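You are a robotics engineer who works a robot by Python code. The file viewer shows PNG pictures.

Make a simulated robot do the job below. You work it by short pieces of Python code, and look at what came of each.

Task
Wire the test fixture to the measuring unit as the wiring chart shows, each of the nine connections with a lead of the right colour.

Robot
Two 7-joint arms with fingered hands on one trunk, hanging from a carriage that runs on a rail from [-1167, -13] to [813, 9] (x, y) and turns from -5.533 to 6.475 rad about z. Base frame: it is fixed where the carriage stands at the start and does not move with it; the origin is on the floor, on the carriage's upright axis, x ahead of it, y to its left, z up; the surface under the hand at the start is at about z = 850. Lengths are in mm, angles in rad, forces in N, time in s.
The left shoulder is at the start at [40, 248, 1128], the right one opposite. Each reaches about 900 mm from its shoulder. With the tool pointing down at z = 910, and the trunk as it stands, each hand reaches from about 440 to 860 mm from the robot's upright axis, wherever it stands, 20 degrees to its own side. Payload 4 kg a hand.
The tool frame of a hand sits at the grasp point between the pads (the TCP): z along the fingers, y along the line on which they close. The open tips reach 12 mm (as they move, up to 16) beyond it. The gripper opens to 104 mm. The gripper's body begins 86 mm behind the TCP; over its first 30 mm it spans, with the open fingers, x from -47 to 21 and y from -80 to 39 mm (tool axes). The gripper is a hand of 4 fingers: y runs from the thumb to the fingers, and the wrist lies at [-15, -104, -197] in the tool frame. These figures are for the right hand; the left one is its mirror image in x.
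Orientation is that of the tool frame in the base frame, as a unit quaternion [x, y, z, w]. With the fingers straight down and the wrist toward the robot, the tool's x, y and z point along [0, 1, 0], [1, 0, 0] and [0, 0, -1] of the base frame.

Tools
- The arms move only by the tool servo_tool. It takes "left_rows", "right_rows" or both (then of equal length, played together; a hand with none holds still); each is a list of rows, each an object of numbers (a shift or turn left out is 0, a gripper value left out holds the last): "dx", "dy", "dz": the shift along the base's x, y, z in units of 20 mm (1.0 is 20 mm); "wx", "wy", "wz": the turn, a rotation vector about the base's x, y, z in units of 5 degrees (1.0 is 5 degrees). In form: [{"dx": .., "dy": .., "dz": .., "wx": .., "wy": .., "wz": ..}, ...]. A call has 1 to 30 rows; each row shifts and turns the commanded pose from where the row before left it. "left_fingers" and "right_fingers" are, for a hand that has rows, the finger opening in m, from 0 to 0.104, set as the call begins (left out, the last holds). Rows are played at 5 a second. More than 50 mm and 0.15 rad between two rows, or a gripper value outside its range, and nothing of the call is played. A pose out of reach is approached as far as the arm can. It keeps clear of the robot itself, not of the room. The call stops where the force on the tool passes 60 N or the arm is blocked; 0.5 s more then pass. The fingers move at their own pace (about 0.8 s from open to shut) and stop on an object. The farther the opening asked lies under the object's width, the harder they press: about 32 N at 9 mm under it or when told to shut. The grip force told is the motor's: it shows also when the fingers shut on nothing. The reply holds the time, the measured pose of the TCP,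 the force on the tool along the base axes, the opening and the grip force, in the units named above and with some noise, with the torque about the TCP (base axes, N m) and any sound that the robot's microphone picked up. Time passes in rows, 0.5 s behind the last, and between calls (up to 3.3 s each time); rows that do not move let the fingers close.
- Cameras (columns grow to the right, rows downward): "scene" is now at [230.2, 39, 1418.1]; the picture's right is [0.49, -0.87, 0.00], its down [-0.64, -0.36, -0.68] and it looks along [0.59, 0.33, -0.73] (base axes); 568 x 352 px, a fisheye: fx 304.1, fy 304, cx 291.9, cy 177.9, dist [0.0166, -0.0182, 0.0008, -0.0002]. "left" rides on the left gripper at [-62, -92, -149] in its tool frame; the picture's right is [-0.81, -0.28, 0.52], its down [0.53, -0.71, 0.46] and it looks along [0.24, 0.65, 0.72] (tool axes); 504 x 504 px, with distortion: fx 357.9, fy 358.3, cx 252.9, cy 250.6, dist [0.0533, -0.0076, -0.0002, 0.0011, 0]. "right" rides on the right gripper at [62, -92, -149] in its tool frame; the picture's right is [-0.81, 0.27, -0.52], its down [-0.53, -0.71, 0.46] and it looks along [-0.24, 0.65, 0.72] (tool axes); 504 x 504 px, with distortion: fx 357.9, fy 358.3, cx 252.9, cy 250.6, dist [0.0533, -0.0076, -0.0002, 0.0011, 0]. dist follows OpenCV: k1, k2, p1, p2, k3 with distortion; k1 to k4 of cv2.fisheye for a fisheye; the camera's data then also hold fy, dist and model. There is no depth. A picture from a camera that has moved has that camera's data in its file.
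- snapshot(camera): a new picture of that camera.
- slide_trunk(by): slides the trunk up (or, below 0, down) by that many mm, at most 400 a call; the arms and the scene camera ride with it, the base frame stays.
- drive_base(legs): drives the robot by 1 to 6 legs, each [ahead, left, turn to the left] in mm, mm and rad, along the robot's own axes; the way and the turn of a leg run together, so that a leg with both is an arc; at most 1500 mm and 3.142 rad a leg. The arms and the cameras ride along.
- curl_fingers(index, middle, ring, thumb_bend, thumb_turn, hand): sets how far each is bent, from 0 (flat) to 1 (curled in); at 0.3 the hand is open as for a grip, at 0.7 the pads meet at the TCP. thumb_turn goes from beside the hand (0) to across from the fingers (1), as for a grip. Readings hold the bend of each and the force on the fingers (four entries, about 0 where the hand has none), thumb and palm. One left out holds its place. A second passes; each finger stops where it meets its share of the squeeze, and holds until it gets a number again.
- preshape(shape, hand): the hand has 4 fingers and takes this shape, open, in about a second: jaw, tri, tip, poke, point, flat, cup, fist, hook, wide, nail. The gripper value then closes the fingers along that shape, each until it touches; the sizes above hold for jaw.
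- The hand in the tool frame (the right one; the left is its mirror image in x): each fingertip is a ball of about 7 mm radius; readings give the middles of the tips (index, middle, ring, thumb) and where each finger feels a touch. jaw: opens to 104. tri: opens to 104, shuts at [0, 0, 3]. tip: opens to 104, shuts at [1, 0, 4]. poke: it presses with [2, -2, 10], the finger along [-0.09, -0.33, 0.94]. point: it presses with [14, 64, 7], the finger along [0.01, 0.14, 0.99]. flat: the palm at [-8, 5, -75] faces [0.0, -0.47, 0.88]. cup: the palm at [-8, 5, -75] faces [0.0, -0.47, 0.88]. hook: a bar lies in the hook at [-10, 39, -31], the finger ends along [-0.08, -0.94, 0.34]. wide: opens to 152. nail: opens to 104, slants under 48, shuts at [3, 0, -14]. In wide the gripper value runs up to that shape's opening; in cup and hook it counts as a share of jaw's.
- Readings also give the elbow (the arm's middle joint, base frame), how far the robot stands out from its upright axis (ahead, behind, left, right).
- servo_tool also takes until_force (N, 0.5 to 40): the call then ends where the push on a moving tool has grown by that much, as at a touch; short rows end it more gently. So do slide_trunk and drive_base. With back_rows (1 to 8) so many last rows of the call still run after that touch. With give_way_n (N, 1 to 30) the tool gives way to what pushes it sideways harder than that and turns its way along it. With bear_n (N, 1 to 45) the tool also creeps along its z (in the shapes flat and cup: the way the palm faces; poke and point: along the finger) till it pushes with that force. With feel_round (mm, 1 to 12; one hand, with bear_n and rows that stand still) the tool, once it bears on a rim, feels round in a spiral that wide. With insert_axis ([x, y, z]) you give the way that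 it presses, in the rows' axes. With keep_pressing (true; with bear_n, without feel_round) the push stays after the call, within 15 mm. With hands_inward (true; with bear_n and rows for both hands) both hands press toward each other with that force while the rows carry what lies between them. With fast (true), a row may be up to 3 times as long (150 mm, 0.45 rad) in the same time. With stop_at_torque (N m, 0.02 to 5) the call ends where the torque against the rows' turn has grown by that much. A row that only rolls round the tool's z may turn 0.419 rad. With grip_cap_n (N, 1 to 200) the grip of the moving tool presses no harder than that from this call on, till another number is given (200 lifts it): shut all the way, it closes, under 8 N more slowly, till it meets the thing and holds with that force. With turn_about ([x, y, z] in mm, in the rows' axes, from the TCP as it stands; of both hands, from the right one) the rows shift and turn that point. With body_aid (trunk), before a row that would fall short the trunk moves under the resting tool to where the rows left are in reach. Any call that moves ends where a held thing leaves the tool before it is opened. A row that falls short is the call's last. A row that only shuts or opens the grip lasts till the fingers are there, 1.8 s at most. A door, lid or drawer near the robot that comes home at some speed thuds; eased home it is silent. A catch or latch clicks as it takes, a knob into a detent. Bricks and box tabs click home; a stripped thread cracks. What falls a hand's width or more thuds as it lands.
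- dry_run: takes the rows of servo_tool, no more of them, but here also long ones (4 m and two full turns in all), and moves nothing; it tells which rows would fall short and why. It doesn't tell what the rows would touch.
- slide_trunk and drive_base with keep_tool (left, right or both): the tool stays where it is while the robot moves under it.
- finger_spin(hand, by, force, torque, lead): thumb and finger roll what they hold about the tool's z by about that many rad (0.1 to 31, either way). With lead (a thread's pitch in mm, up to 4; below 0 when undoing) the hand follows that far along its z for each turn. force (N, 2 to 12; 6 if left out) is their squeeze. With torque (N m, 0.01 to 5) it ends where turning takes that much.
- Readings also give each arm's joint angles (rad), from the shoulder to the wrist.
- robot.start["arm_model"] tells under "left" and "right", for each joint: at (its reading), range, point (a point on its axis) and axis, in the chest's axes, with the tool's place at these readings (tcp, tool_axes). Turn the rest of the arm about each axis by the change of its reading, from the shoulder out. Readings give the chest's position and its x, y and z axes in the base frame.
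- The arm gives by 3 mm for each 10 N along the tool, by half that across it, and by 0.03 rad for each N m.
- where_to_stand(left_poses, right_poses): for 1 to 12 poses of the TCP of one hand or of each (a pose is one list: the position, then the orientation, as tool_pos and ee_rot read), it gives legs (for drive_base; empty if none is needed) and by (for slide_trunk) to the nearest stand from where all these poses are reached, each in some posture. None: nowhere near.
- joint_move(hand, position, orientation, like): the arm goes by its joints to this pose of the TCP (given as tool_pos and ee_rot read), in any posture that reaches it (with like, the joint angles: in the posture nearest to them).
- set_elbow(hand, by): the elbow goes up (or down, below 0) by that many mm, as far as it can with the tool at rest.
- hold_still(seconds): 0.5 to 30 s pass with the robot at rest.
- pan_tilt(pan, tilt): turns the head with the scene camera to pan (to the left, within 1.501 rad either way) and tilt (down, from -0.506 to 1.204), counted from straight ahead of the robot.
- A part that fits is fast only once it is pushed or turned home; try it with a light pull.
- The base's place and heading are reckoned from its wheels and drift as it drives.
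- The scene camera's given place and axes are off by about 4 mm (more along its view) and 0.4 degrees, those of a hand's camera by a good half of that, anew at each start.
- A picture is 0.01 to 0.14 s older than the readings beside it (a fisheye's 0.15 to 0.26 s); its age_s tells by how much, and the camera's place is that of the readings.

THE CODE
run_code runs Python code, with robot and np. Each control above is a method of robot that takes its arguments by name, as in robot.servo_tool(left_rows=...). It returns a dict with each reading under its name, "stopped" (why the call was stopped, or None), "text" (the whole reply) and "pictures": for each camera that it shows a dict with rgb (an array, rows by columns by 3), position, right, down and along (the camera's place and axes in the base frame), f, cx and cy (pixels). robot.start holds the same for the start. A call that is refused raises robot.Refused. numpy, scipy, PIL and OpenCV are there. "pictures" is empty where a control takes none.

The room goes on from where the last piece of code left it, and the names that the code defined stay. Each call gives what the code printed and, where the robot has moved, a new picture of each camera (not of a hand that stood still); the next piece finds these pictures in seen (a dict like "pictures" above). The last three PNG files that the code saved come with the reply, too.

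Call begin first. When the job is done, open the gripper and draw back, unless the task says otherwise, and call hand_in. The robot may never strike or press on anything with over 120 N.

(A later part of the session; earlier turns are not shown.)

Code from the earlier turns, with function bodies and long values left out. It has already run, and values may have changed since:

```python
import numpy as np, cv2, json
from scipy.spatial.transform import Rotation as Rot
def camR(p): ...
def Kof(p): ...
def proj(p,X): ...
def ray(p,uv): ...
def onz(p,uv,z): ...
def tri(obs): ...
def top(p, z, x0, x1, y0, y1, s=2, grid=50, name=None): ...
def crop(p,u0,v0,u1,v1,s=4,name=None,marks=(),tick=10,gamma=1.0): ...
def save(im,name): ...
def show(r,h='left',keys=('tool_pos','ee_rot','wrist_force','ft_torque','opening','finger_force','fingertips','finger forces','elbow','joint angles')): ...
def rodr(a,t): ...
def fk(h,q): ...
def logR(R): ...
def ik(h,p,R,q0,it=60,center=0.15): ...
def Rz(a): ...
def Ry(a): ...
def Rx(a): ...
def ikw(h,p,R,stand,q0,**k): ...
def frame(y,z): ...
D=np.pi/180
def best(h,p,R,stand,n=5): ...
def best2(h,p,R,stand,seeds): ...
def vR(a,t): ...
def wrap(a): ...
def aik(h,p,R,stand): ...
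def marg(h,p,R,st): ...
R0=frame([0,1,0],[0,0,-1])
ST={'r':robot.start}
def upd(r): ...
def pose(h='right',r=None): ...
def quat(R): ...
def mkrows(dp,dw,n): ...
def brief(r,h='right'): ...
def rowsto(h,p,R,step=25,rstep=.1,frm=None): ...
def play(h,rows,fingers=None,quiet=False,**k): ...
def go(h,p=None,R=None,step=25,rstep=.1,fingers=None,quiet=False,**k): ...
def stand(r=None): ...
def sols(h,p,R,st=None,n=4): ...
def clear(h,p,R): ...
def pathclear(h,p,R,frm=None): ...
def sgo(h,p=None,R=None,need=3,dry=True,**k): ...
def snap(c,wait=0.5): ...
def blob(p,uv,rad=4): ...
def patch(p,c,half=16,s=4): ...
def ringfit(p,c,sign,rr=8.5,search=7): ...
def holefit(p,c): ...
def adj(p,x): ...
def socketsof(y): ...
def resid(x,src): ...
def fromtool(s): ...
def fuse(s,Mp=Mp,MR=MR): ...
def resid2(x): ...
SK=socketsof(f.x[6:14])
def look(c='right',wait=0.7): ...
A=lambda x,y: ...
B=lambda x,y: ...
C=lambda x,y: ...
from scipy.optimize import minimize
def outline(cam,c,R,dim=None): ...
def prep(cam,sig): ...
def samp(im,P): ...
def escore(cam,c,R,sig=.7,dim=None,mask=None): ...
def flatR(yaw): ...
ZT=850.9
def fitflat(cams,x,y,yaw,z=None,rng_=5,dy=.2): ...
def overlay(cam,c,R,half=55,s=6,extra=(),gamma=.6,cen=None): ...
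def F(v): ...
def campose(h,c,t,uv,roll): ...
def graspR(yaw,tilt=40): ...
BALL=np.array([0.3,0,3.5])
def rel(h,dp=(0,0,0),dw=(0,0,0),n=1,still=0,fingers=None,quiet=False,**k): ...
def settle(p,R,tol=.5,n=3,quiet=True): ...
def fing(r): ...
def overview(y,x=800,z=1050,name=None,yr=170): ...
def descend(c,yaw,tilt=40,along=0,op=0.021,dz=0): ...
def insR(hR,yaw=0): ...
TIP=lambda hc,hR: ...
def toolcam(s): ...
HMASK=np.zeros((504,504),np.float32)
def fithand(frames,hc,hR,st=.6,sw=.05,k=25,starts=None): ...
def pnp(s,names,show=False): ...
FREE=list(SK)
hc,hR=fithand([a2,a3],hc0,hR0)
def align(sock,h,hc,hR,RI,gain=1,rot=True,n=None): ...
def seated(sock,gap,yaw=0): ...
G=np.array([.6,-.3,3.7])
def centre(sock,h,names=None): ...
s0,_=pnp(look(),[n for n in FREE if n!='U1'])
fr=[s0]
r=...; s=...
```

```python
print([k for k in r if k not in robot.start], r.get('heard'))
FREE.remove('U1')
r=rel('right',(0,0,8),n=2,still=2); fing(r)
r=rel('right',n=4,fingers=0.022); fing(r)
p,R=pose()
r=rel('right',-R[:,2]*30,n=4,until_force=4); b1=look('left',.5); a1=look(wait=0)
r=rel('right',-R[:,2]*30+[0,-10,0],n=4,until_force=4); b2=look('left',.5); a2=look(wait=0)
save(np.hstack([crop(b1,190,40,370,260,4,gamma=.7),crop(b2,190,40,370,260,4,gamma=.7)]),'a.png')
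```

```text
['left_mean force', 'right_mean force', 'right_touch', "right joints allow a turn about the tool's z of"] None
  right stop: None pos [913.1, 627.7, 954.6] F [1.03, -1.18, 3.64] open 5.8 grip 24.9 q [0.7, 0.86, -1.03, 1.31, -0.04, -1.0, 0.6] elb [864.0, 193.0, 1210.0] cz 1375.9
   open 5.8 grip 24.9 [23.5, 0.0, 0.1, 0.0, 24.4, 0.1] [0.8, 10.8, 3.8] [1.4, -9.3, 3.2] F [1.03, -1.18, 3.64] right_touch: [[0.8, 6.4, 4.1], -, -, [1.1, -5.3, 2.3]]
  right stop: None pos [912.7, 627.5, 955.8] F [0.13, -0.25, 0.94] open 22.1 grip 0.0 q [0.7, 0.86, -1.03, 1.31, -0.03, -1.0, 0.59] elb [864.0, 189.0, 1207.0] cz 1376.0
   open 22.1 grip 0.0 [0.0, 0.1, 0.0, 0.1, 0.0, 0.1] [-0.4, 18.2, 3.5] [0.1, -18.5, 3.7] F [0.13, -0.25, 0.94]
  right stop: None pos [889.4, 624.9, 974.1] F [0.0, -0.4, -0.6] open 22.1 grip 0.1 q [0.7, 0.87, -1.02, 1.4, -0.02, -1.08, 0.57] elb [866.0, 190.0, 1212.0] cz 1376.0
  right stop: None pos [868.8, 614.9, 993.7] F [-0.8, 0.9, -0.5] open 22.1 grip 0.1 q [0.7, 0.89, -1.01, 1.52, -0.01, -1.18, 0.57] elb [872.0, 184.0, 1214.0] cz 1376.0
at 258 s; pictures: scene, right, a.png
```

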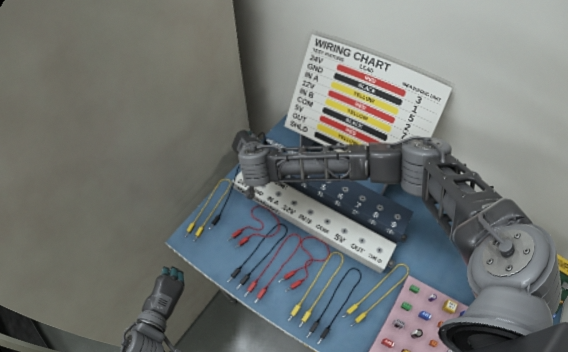

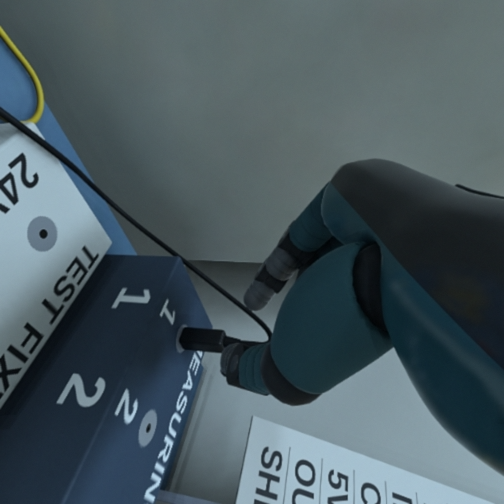

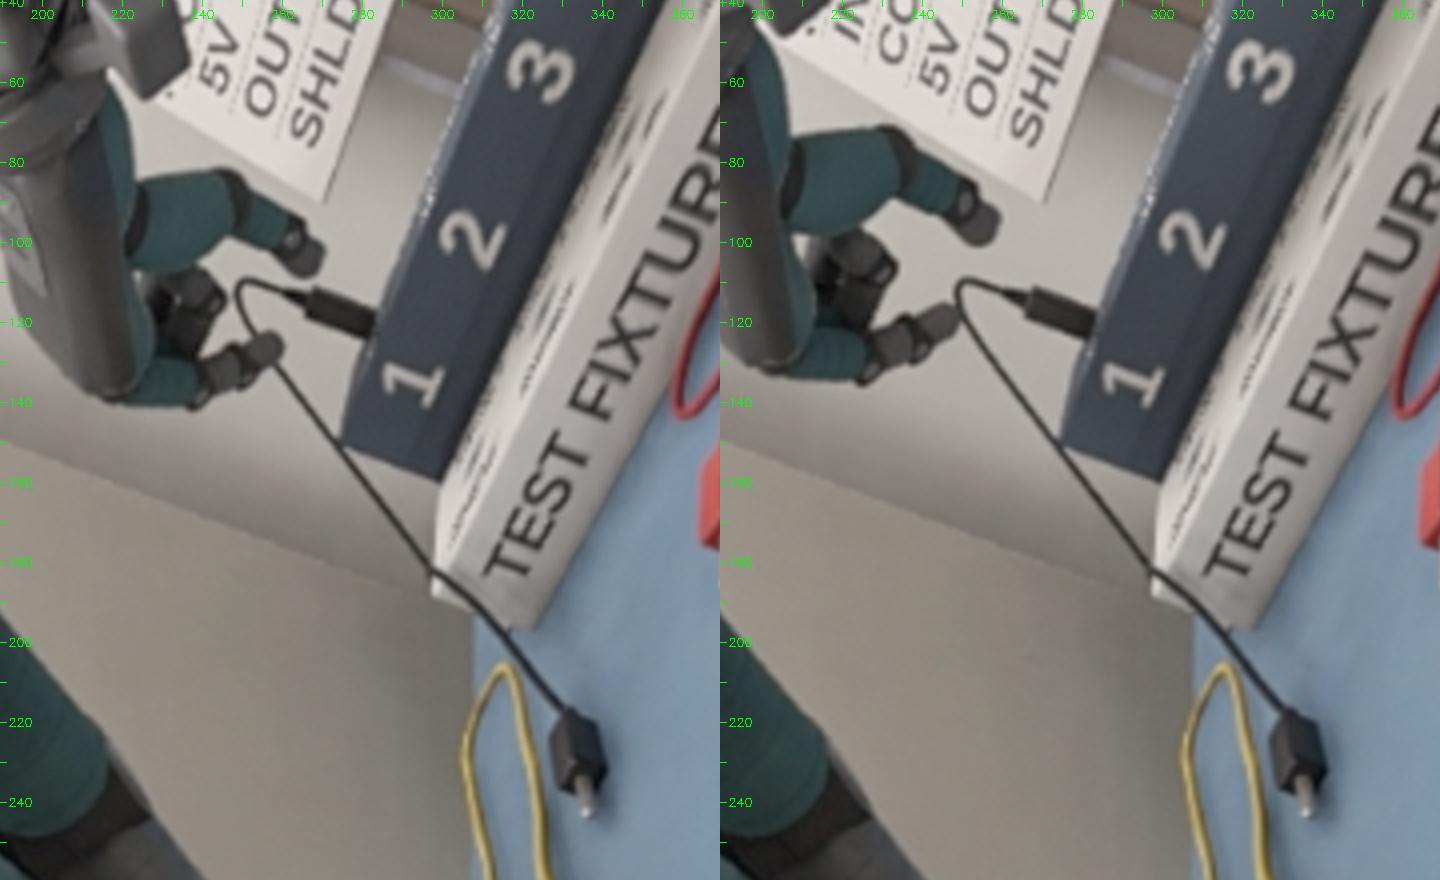

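```python
sgo('right',(820,590,1050),Ry(-20*D)@R0,quiet=True)
o=overview(570,760,1060); o2=overview(590,700,990)
save(np.hstack([top(o,853,540,900,480,740,2.5),top(o2,856.5,540,900,480,740,2.5)]),'a.png')
```

```text
at 264 s; pictures: scene, right, a.png
```

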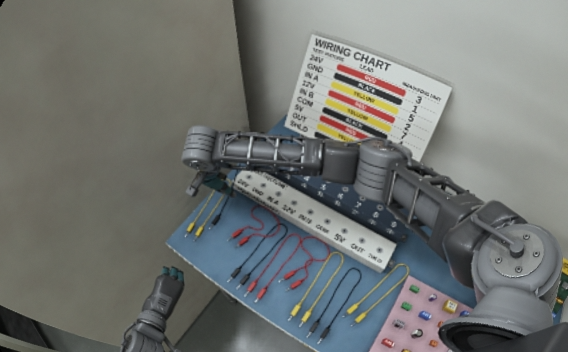

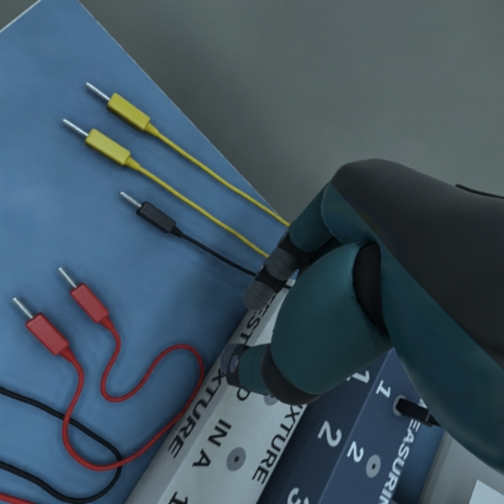

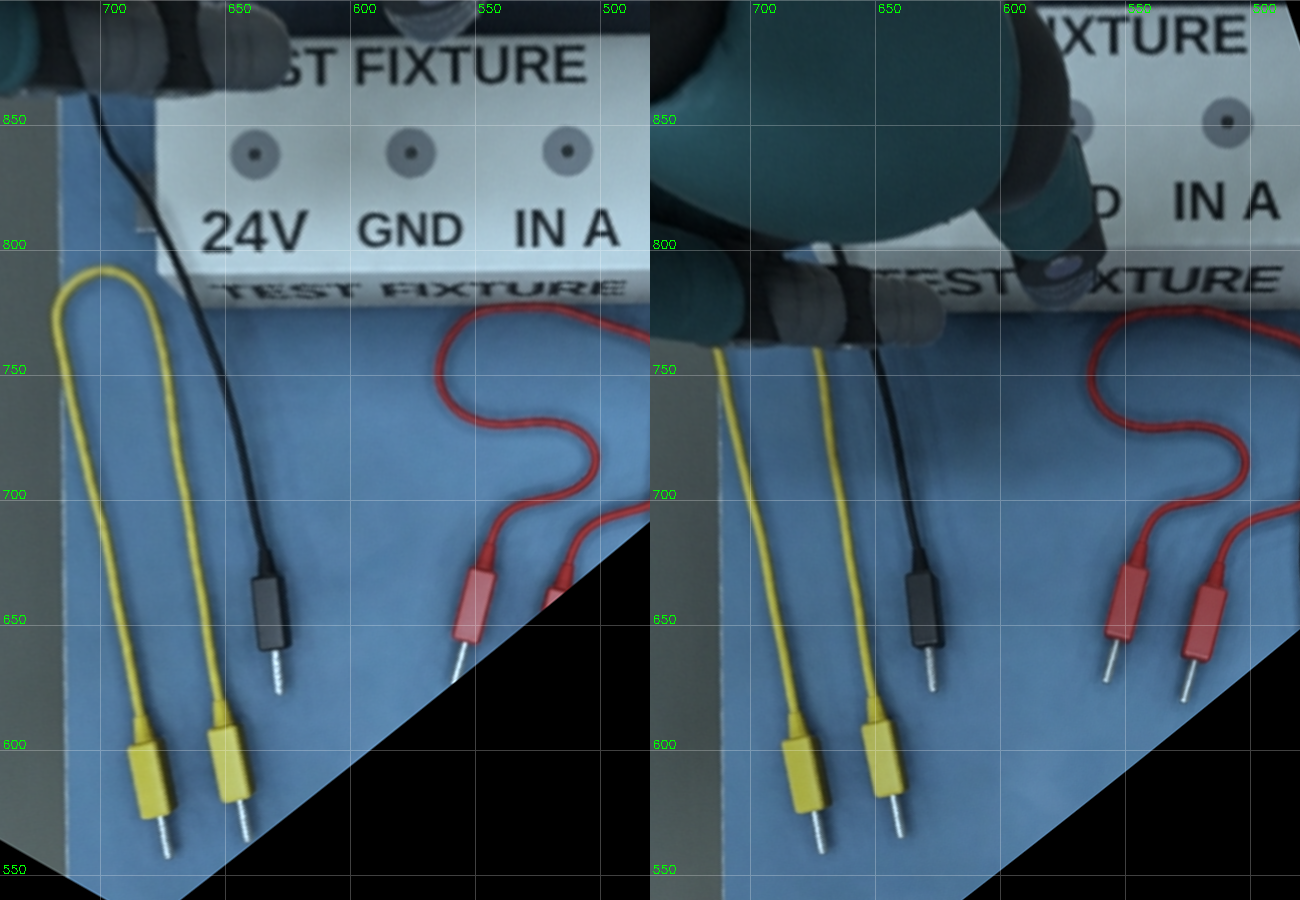

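```python
H={}
def pick(c,yaw,tilt=40,op=0.021,along=0):
    pg,Rg=descend(c,yaw,tilt,along,op)
    a=look()
    # refit the plug between the fingers
    F=lambda v,sig:-escore(a,np.array([v[0],v[1],c[2]]),flatR(v[2]/20),sig,None,PMASK)*25+.5*(((v[0]-c[0])**2+(v[1]-c[1])**2)/1.5**2+(v[2]/20-yaw)**2/.04**2)
    v=np.array([c[0],c[1],yaw*20])
    for sig in (1.5,.7): v=minimize(F,v,args=(sig,),method='Nelder-Mead',options=dict(initial_simplex=v+np.vstack([np.zeros(3),np.eye(3)*sig]))).x
    c2=np.array([v[0],v[1],c[2]]); y2=v[2]/20; print('  refit',np.round(c2-c,1),round(y2-yaw,3))
    H['a']=a; H['hc']=a['tR'].T@(c2-a['tp']); H['hR']=a['tR'].T@flatR(y2); H['tilt']=tilt
    print('  hc',np.round(H['hc'],1))
    H['im0']=overlay(a,c2,flatR(y2),half=60,s=5,cen=(235,320))
PMASK=np.zeros((504,504),np.float32)
cv2.fillPoly(PMASK,[np.array([(218,360),(228,341),(266,338),(268,290),(400,250),(400,420),(218,420)],np.int32)],1)
def close_lift(name='a.png'):
    r=rel('right',n=6,fingers=0.0,grip_cap_n=12,quiet=True); fing(r)
    r=rel('right',(0,0,10),n=2,still=2,quiet=True); fing(r)
    a1=look(); H['hc'][1]=-.3
    H['hc'],H['hR']=fithand([a1],H['hc'],H['hR'])
    save(np.hstack([H['im0'],overlay(a1,a1['tp']+a1['tR']@H['hc'],a1['tR']@H['hR'],half=60,s=5,cen=(235,320))]),name)
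cK,yK,sc=fitflat([o,o2],656,631,.12); print(cK,yK,sc)
pick(cK,yK,40); close_lift()
```

```text
[655.97129477 630.44940668 856.5       ] 0.10147803536742823 7.021748830318735
target [658.4 630.7 862.2] at [659.5, 631.6, 862.6]
   open 23.7 grip 0.0 [0.0, 0.0, 0.0, 0.0, 3.0, 0.1] [0.0, 17.3, 2.8] [0.1, -18.5, 3.7] F [0.33, -0.39, 2.12] right_touch: [-, -, -, [-5.6, -19.8, 11.7]]
  refit [ 0.1 -1.2  0. ] 0.032
  hc [-1.3 -1.6  6. ]
   open 0.1 grip 12.1 [14.2, 0.0, 0.0, 0.0, 16.5, 0.0] [1.0, 7.0, 5.1] [1.0, -13.7, 3.9] F [0.92, -1.06, 3.18] right_touch: [[1.2, 3.0, 4.9], -, -, [0.5, -10.3, 4.6]]
   open 0.0 grip 5.7 [8.0, 0.1, 0.0, 0.1, 8.0, 0.0] [1.0, 7.9, 5.0] [0.3, -13.9, 4.4] F [-0.06, 0.19, -0.31] right_touch: [[2.1, 4.1, 4.4], -, -, [0.2, -8.7, 3.7]]
  inhand shift [-0.81 -1.42  0.55] turn deg (roll,pitch,yaw) [ 2.4 -1.7  0.4] tip [23.68 -2.96 26.89] was [23.82 -1.21 27.05]
at 281 s; pictures: scene, right, a.png
```

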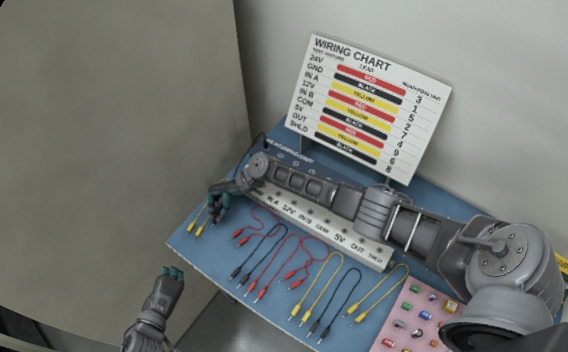

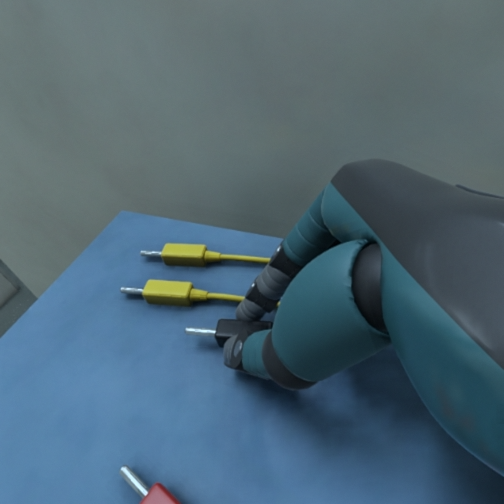

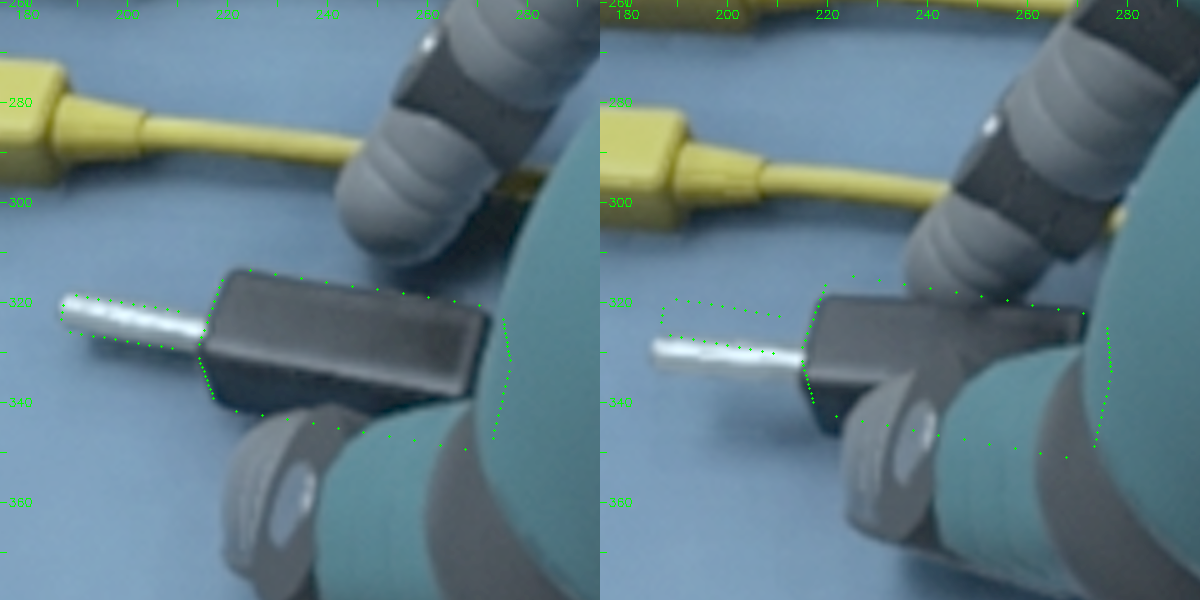

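```python
def fithand(frames,hc,hR,st=.7,sw=.08,k=30,quiet=False):
    cams=[toolcam(s) for s in frames]; t=np.array(frames[-1]['tips']); Gm=(t[0]+t[3])/2
    def P(v):
        Rr=Rot.from_rotvec(v[3:]/30).as_matrix(); return Gm+Rr@(hc-Gm)+v[:3],Rr@hR
    def F(v,sig):
        c,R=P(v); w=hR.T@v[3:]/30
        return -k*np.mean([escore(cm,c,R,sig,None,HMASK) for cm in cams])+.5*(v[:3]@v[:3]/st**2+(w[0]/.1)**2+(w[1]/.04)**2+(w[2]/sw)**2)
    S=[np.r_[0,y,0,hR[:,2]*e*30] for y in (-1.5,0,1.5) for e in np.arange(-.21,.22,.03)]
    sc=[F(v,1.) for v in S]; best=None
    for i in np.argsort(sc)[:3]:
        v=S[i]
        for sig in (1.,.7,.7):
            o=minimize(F,v,args=(sig,),method='Nelder-Mead',options=dict(initial_simplex=v+np.vstack([np.zeros(6),np.eye(6)*sig*.7]),xatol=.03,fatol=1e-2)); v=o.x
        if best is None or o.fun<best.fun: best=o
    c,R=P(best.x)
    if not quiet: print('  inhand shift',np.round(best.x[:3],2),'turn deg (roll,pitch,yaw)',np.round(hR.T@best.x[3:]/30/D,1),'tip',np.round(TIP(c,R),2),'was',np.round(TIP(hc,hR),2),'score %.1f'%(-best.fun/k))
    return c,R
a=H['a']; a1=look()
H['hc0']=a['tR'].T@(cK+[0.1,-1.2,0]-a['tp']); H['hR0']=a['tR'].T@flatR(yK+.032); H['hc0'][1]=(a1['tips'][0][1]+a1['tips'][3][1])/2
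H['hc'],H['hR']=fithand([a1],H['hc0'],H['hR0'])
def hov(s,half=50,sc=5,extra=(),cen=(215,325)): return overlay(s,s['tp']+s['tR']@H['hc'],s['tR']@H['hR'],half=half,s=sc,cen=cen,extra=extra)
i1=hov(a1)
RI=insR(H['hR'])
sgo('right',(700,625,930),Ry(15*D)@R0,step=12,rstep=.07,quiet=True)
sgo('right',(770,610,975),RI,step=12,rstep=.07)
a2=look(); b=look('left',0); fing(ST['r'])
H['hc0'][1]=(a2['tips'][0][1]+a2['tips'][3][1])/2
H['hc'],H['hR']=fithand([a2],H['hc0'],H['hR0'])
save(np.hstack([i1,hov(a2),crop(b,170,70,420,320,2,gamma=.7)]),'a.png')
```

```text
inhand shift [-0.33  0.36 -0.08] turn deg (roll,pitch,yaw) [2.  2.4 6.6] tip [22.31 -7.29 27.64] was [23.8  -3.9  27.03] score 6.6
  right stop: None pos [772.5, 610.2, 973.8] F [0.3, 0.2, 0.4] open 0.3 grip 4.9 q [0.6, 0.7, -0.96, 1.55, -0.24, -1.32, 0.64] elb [828.0, 194.0, 1165.0] cz 1376.6
   open 0.3 grip 5.5 [7.1, 0.0, 0.1, 0.1, 7.1, 0.0] [0.8, 6.5, 4.3] [1.5, -12.4, 3.4] F [-0.27, 0.24, -0.16] right_touch: [[0.8, 2.1, 3.8], -, -, [1.1, -9.1, 3.0]]
  inhand shift [-0.68 -1.77  0.74] turn deg (roll,pitch,yaw) [0.5 0.4 3.1] tip [22.87 -7.37 27.87] was [23.8  -3.85 27.03] score 6.4
at 289 s; pictures: scene, right, a.png
```

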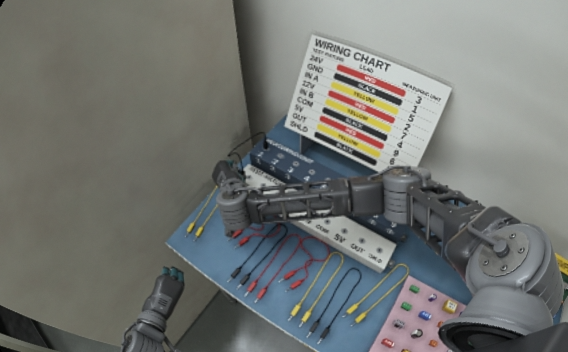

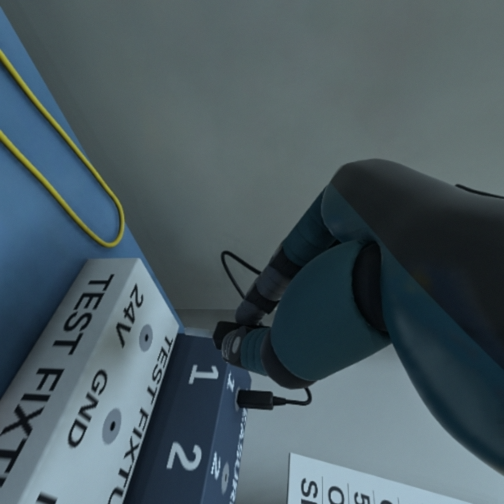

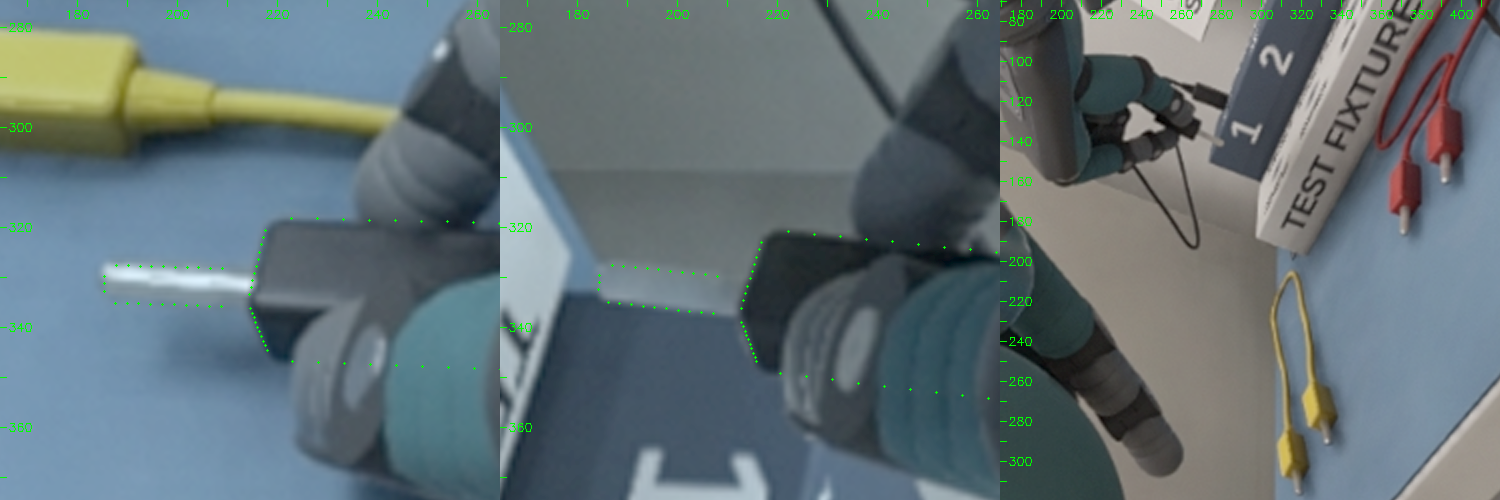

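```python
def free(*ex): return [n for n in FREE if n not in ex]
def tipw(s): return s['tp']+s['tR']@TIP(H['hc'],H['hR'])
def refit(frames):
    t=frames[-1]['tips']; H['hc0'][1]=(t[0][1]+t[3][1])/2
    H['hc'],H['hR']=fithand(frames,H['hc0'],H['hR0'])
def hover(sock,yaw=0,frames=()):
    RI=insR(H['hR'],yaw); pt=SK[sock]-RI@TIP(H['hc'],H['hR'])
    sgo('right',pt+[0,0,40],RI,step=12,rstep=.07,quiet=True,need=0); f1=look()
    sgo('right',pt+[0,0,18],RI,step=12,quiet=True,need=0); f2=look(); fing(ST['r'])
    refit(list(frames)+[f1,f2]); RI=insR(H['hR'],yaw)
    align(sock,8,H['hc'],H['hR'],RI)
    align(sock,3,H['hc'],H['hR'],RI,rot=False)
    s,_=pnp(look(),FREE); e=tipw(s)-SK[sock]; print('  at',np.round(e,2))
    H['e']=e; H['ims']=[hov(f1),hov(f2),hov(s,extra=[proj(s,SK[sock])])]
def enter(sock,name='a.png'):
    e=H['e']; rel('right',(-e[0]*.8,-e[1]*.8,1-e[2]),quiet=True)
    ok=False
    for i in range(12):
        r=rel('right',(0,0,-1.5),still=3,quiet=True); z=(pose()[0]+pose()[1]@TIP(H['hc'],H['hR'])-SK[sock])[2]
        F=r['right_mean force']; print('   z %.1f'%z,F,r['right_finger_force'],r['right_fingertips'][0],r['right_fingertips'][3])
        if (i<3 and F[2]>1.3) or F[2]>4.5 or np.hypot(F[0],F[1])>3: break
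        if i>=8: ok=True; break
    s,_=pnp(look(),free(sock)); print('  at',np.round(tipw(s)-SK[sock],2))
    save(np.hstack(H['ims']+[hov(s,extra=[proj(s,SK[sock])])]),name)
hover('F2'); enter('F2')
```

```text
open 0.1 grip 5.7 [7.1, 0.0, 0.1, 0.1, 7.2, 0.1] [1.8, 5.9, 4.5] [-1.6, -13.0, 4.5] F [-0.22, -0.14, -0.03] right_touch: [[1.2, 0.9, 3.8], -, -, [0.0, -11.3, 4.5]]
  inhand shift [-1.16 -1.23  0.29] turn deg (roll,pitch,yaw) [0.8 0.  5.9] tip [22.44 -9.06 27.13] was [23.8  -4.45 27.03] score 6.9
  pnp ['F1', 'F2', 'F3'] [-0.04 -0.37  0.87] [-0.01 -0.01 -0.   -0.09  0.04  0.09]
  tip-socket [ 0.67 -1.73 17.97] turn [ 3.  -0.3  0.4]
  pnp ['F1', 'F2', 'F3'] [ 0.65 -0.71  0.36] [ 0.    0.11  0.02 -0.1  -0.    0.04]
  tip-socket [-0.95 -0.28  8.82] turn [0. 0. 0.]
  at [-0.23  0.65  2.64]
   z -0.2 [-0.13, 0.12, -0.37] 5.0 [1.9, 5.4, 5.3] [-0.1, -12.3, 3.6]
   z -1.9 [-0.09, 0.47, -0.24] 5.6 [1.9, 5.4, 5.3] [-0.1, -12.3, 3.6]
   z -4.0 [-0.27, 0.17, 0.38] 5.6 [1.9, 5.4, 5.3] [-0.1, -12.3, 3.6]
   z -6.3 [-0.31, -0.19, 1.46] 5.0 [1.5, 6.4, 4.7] [0.9, -10.9, 4.1]
   z -4.4 [-0.84, 0.16, 2.8] 11.7 [5.9, 6.7, 4.5] [1.3, -11.3, 3.0]
   z -7.4 [-0.61, 0.84, 3.53] 12.0 [3.9, 6.6, 4.6] [2.2, -11.0, 3.2]
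   z -9.4 [-0.1, -0.46, 2.26] 12.3 [3.9, 6.6, 4.6] [2.2, -11.0, 3.2]
   z -10.7 [-0.41, -0.88, 3.43] 11.5 [3.9, 6.6, 4.6] [2.2, -11.0, 3.2]
   z -10.9 [-0.51, -1.37, 4.88] 11.9 [3.9, 5.0, 4.2] [2.2, -11.0, 3.2]
  at [ 0.5   0.14 -9.73]
at 307 s; pictures: scene, right, a.png
```

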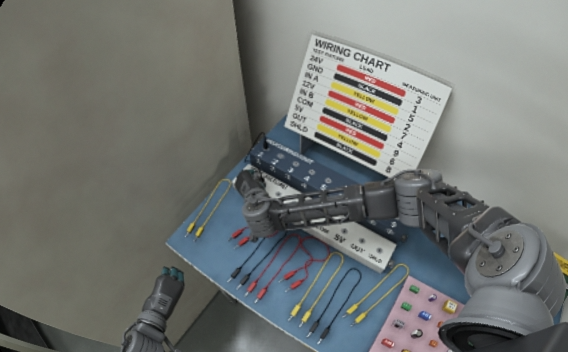

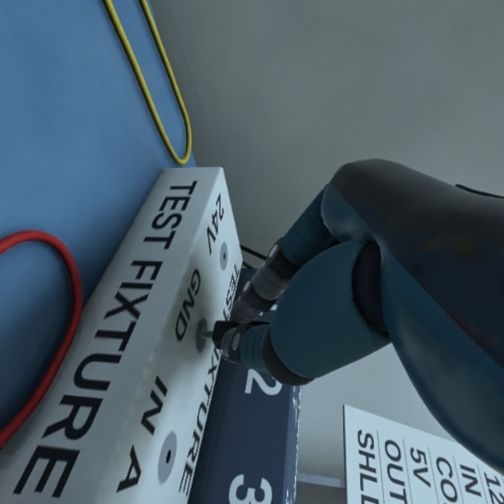

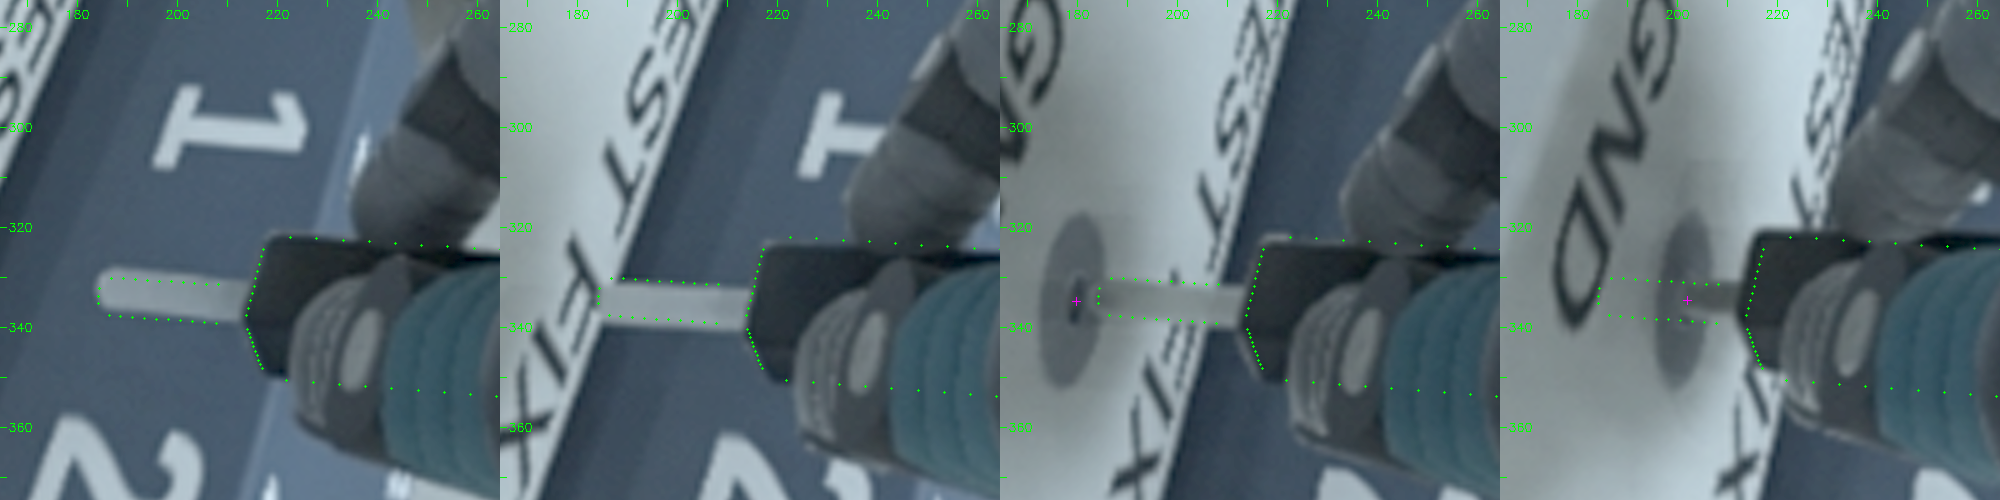

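```python
def heard(r): return ' '.join(l for l in r['text'].split('\n') if l.startswith('heard'))
def home(sock,yaw=0,tilt=None,gap=7,name='b.png'):
    Rn=Rz(yaw)@Ry(((tilt or H['tilt'])-90)*D)@R0
    if ST['r'].get('right_mean force',[0,0,0])[2]>2: rel('right',(0,0,1),quiet=True)
    r=rel('right',n=4,fingers=0.02,quiet=True)
    s,_=pnp(look(),free(sock)); g=s['tp']+s['tR']@G
    dp=SK[sock]+[0,0,19+gap]-g; dw=Rot.from_matrix(Rn@s['tR'].T).as_rotvec(); print('  centre by',np.round(dp,1),np.round(dw/D,1))
    rel('right',dp,dw,n=3,turn_about=(s['tR']@G).tolist(),quiet=True)
    s0,_=pnp(look(),free(sock)); e=s0['tp']+s0['tR']@G-SK[sock]; print('  grip point',np.round(e,1))
    if np.abs(e[:2]).max()>1: rel('right',(-e[0],-e[1],0),quiet=True)
    r=rel('right',n=6,fingers=0.0,grip_cap_n=25,quiet=True); fing(r)
    snapd=False; z=0
    for i in range(16):
        st=2.5 if r['right_mean force'][2]<4 else 1.5
        r=rel('right',(0,0,-st),still=3,quiet=True); z+=st
        F=r['right_mean force']; print('   ',z,F,r['right_finger_force'],r['right_fingertips'][0],r['right_fingertips'][3],heard(r))
        if 'snap' in heard(r): snapd=True
        if (snapd and F[2]>12.5) or F[2]>19 or abs(r['right_fingertips'][0][0]-r['right_fingertips'][3][0])>7: break
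    s1,_=pnp(look(),free(sock))
    rel('right',(0,0,min(9,F[2]*.55)),n=2,still=1,quiet=True)
    r=rel('right',n=4,fingers=0.022,quiet=True)
    s2,_=pnp(look(),free(sock))
    save(np.hstack([overlay(s,*seated(sock,0,yaw),half=35,s=7,cen=(228,325),gamma=.5) for s in (s0,s1,s2)]),name)
    print('SNAP' if snapd else 'no snap')
    if snapd and sock in FREE: FREE.remove(sock)
    return snapd
def retreat(d=60,side=(0,-10,10)):
    p,R=pose()
    r=rel('right',-R[:,2]*30,n=4,until_force=5,quiet=True)
    if not r['stopped']: r=rel('right',-R[:,2]*(d-30)+np.array(side),n=4,until_force=5,quiet=True)
    return not r['stopped']
if home('F2'): retreat()
b=look('left',.5); crop(b,190,40,420,300,3,'c.png',gamma=.7)
```

```text
centre by [ 3.6 -4.4  2.6] [-7.4 -0.1 -0.5]
  grip point [-0.2 -0.1 24.7]
   open 6.3 grip 25.3 [23.9, 0.0, 0.0, 0.1, 23.1, 0.0] [0.7, 10.2, 3.7] [1.3, -11.2, 1.7] F [0.28, 0.35, 0.17] right_touch: [[1.2, 5.5, 4.5], -, -, [1.0, -6.1, 1.6]]
    2.5 [-0.28, -0.08, 4.24] 25.1 [0.7, 10.2, 3.7] [0.6, -10.5, 0.5] 
    4.0 [-0.28, 0.13, 5.64] 25.7 [0.7, 10.2, 3.7] [0.6, -10.5, 0.5] 
    5.5 [-0.6, 0.15, 7.35] 25.0 [0.7, 10.2, 3.7] [-0.7, -9.9, 2.4] 
    7.0 [-0.31, -1.27, 8.85] 25.6 [0.7, 10.2, 3.7] [-0.1, -11.1, 2.4] 
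    8.5 [-0.35, -2.74, 11.75] 25.4 [1.4, 9.6, 3.8] [-1.6, -11.3, 2.6] 
    10.0 [-0.07, -2.13, 12.28] 25.3 [1.4, 9.6, 3.8] [-0.1, -10.6, 1.9] 
    11.5 [0.58, -1.2, 9.2] 24.7 [1.4, 9.6, 3.8] [-0.1, -10.6, 1.9] heard: snap
    13.0 [0.84, -1.47, 9.92] 24.8 [1.4, 9.6, 3.8] [-0.1, -10.6, 1.9] 
    14.5 [0.72, -2.93, 13.85] 24.8 [1.4, 9.6, 3.8] [-0.1, -10.6, 1.9] 
SNAP
at 331 s; pictures: scene, right, b.png, c.png
```

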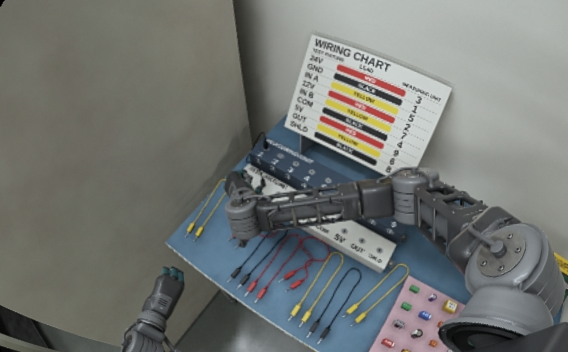

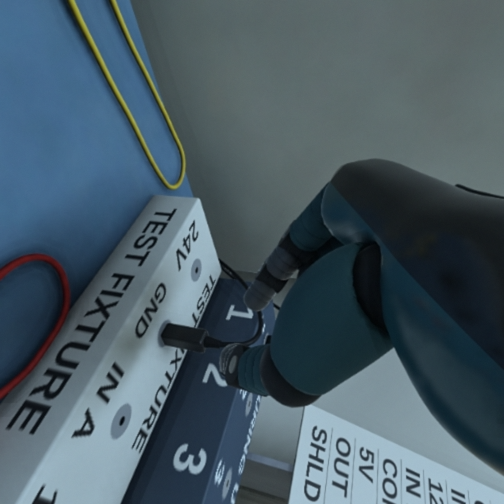

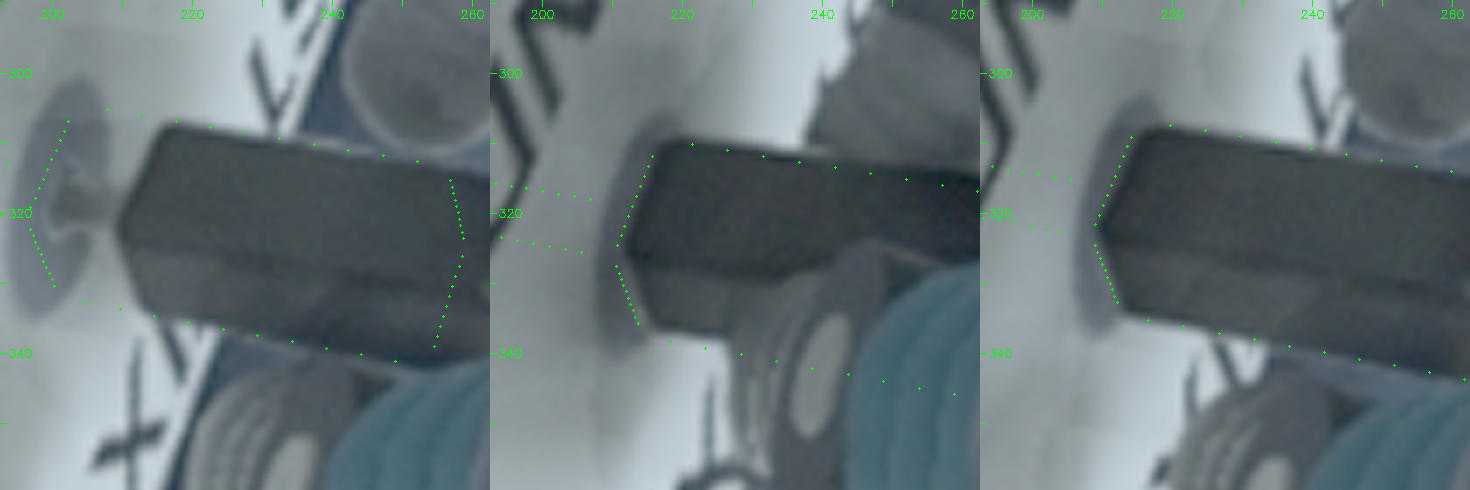

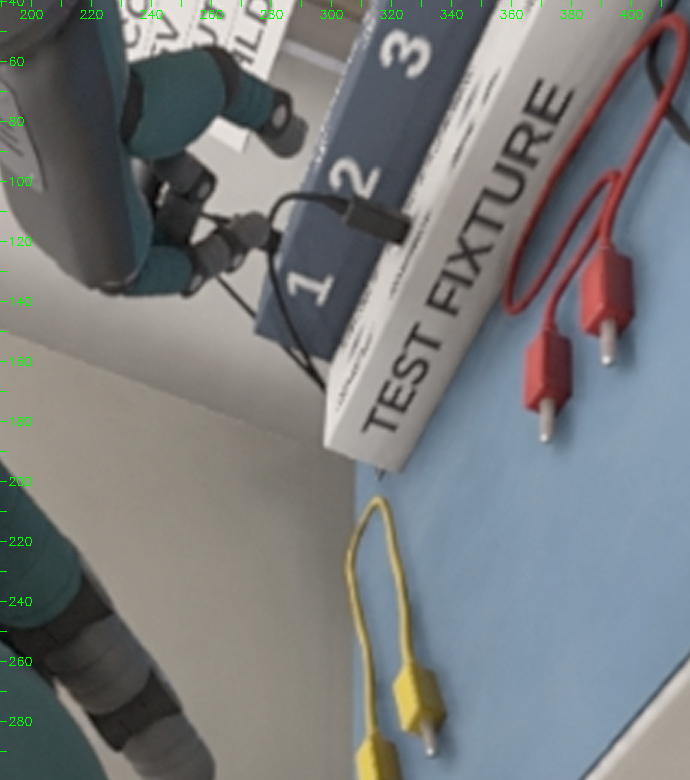

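```python
sgo('right',(780,540,1020),Ry(-30*D)@R0,quiet=True)
sgo('right',(900,560,1080),Rx(-25*D)@Ry(-5*D)@R0,quiet=True); o0=look()
o=overview(500,740,1010)
save(np.hstack([crop(o0,0,0,330,504,2,tick=0,gamma=.8)[:1000],top(o,853,500,900,340,640,2.5)]),'a.png')
```

```text
at 338 s; pictures: scene, right, a.png
```

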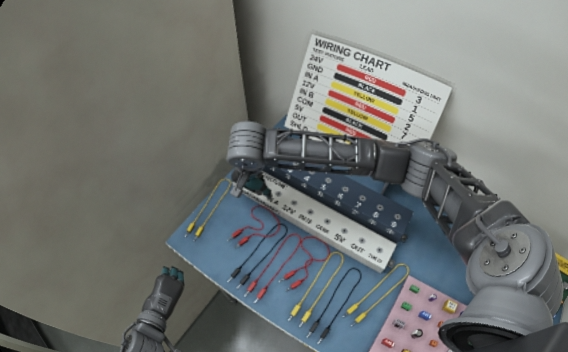

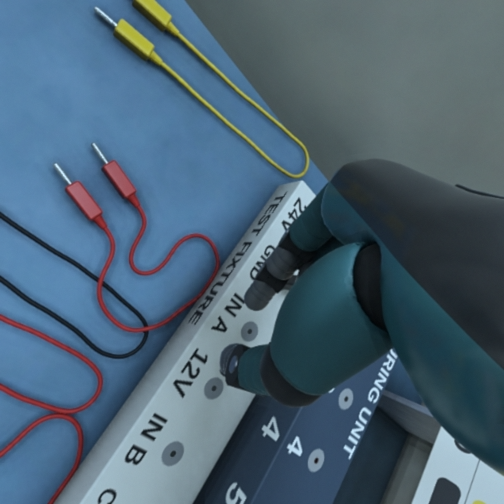

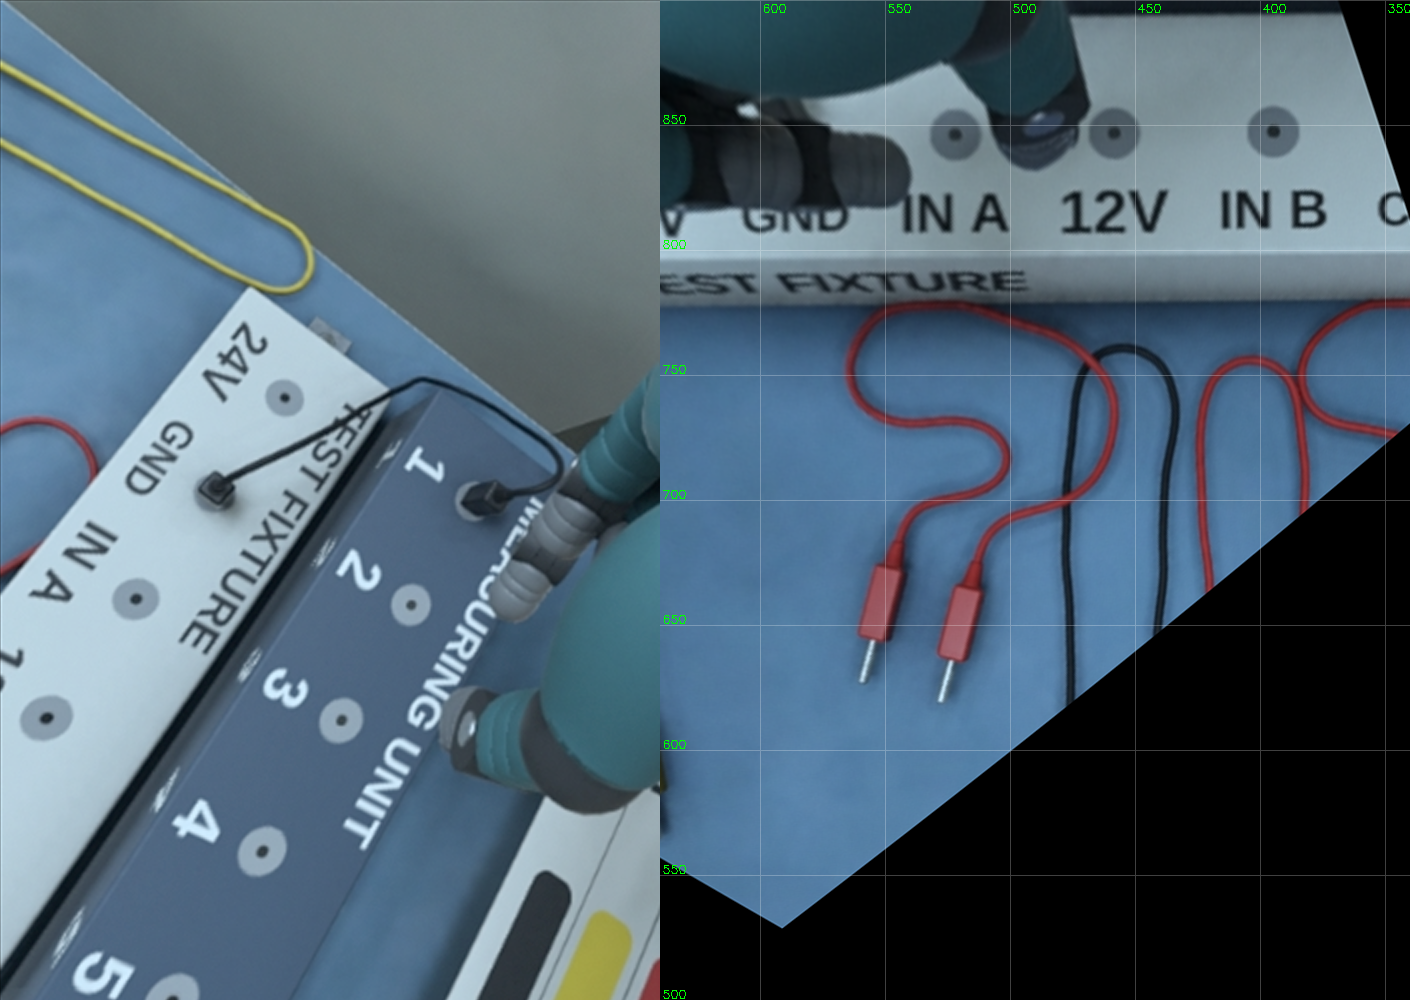

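```python
def graspR(yaw,tilt=40,roll=-4): return Rz(yaw)@Rx(roll*D)@Ry(tilt*D)@R0
def descend(c,yaw,tilt=40,along=0,op=0.021,dz=0,hi=45):
    Rg=graspR(yaw,tilt); g=np.array([c[0],c[1],ZT+7.3+dz])+flatR(yaw)[:,0]*along; pg=g-Rg@BALL
    sgo('right',pg+[0,0,hi],Rg,fingers=op,quiet=True)
    sgo('right',pg+[0,0,14],Rg,need=-5,quiet=True,step=12)
    a=look(); dp=pg+[0,0,14]-a['tp']; dw=Rot.from_matrix(Rg@a['tR'].T).as_rotvec()
    rel('right',dp*.8,dw*.6,quiet=True)
    a=look(); dp=pg-a['tp']; dp[:2]*=.5
    r=rel('right',dp+[0,0,2],n=4,still=3,until_force=4,quiet=True)
    for i in range(6):
        ff=r['right_finger forces']
        if r['stopped'] or r['right_mean force'][2]>1. or max(ff)>.5: break
        r=rel('right',(0,0,-.7),still=3,quiet=True)
    print('target',np.round(pg,1),'at',r['right_tool_pos']); fing(r)
    if not r['stopped']:
        f=max(r['right_mean force'][2],max(r['right_finger forces']))
        r=rel('right',(0,0,min(1.2,.35*f)),still=2,quiet=True); fing(r)
    return pg,Rg
def close_lift(name='a.png'):
    r=rel('right',n=6,fingers=0.0,grip_cap_n=10,quiet=True); fing(r)
    r=rel('right',(0,0,10),n=2,still=2,quiet=True); fing(r)
    a1=look(); H['hc0']=H['hc'].copy(); H['hR0']=H['hR'].copy(); refit([a1])
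    H['im1']=hov(a1,60,5,cen=(235,320))
    save(np.hstack([H['im0'],H['im1']]),name)
c,yw,sc=fitflat([o],651,520,-.25); print(c,yw,sc)
sgo('right',(690,520,950),Ry(15*D)@R0,quiet=True)
pick(c,yw,42); close_lift()
```

```text
[651.2848856 520.1092222 856.5      ] -0.2166894472283115 6.523498016205725
  right stop: stopped in row 7 (right hand): the force on the tool changed by as much as was asked; the commanded pose now lies on the row's line, as far along as the tool got pos [653.8, 520.0, 863.6] F [-0.14, -1.81, 3.12] open 20.6 grip 0.0 q [0.08, 0.77, -0.51, 1.5, 1.25, -0.43, 0.42] elb [847.0, 78.0, 1137.0] cz 1376.4
target [653.8 519.7 860.6] at [653.8, 520.0, 863.6]
   open 20.6 grip 0.0 [1.3, 0.1, 0.0, 0.0, 0.1, 0.0] [0.0, 19.8, 4.9] [0.5, -18.7, 2.8] F [-0.14, -1.81, 3.12] right_touch: [[-5.0, 21.3, 9.9], -, -, -]
  refit [-0.3 -1.5  0. ] -0.008
  hc [-2.7 -1.1  6.4]
   open 9.3 grip 10.3 [8.9, 0.1, 0.1, 0.0, 8.9, 0.0] [0.6, 10.1, 3.9] [0.0, -11.6, 1.7] F [-0.18, -0.05, 0.01] right_touch: [[0.4, 5.2, 3.5], -, -, [0.0, -6.8, 2.4]]
   open 9.3 grip 9.9 [8.9, 0.0, 0.1, 0.0, 8.9, 0.0] [0.6, 10.1, 3.9] [0.0, -11.6, 1.7] F [-0.22, -0.39, -0.28] right_touch: [[0.8, 4.8, 4.1], -, -, [0.2, -7.2, 2.1]]
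  inhand shift [-0.08  0.08 -0.09] turn deg (roll,pitch,yaw) [ 0.2 -2.1  3.4] tip [22.35 -2.42 27.56] was [21.65 -0.42 28.38] score 6.6
at 351 s; pictures: scene, right, a.png
```

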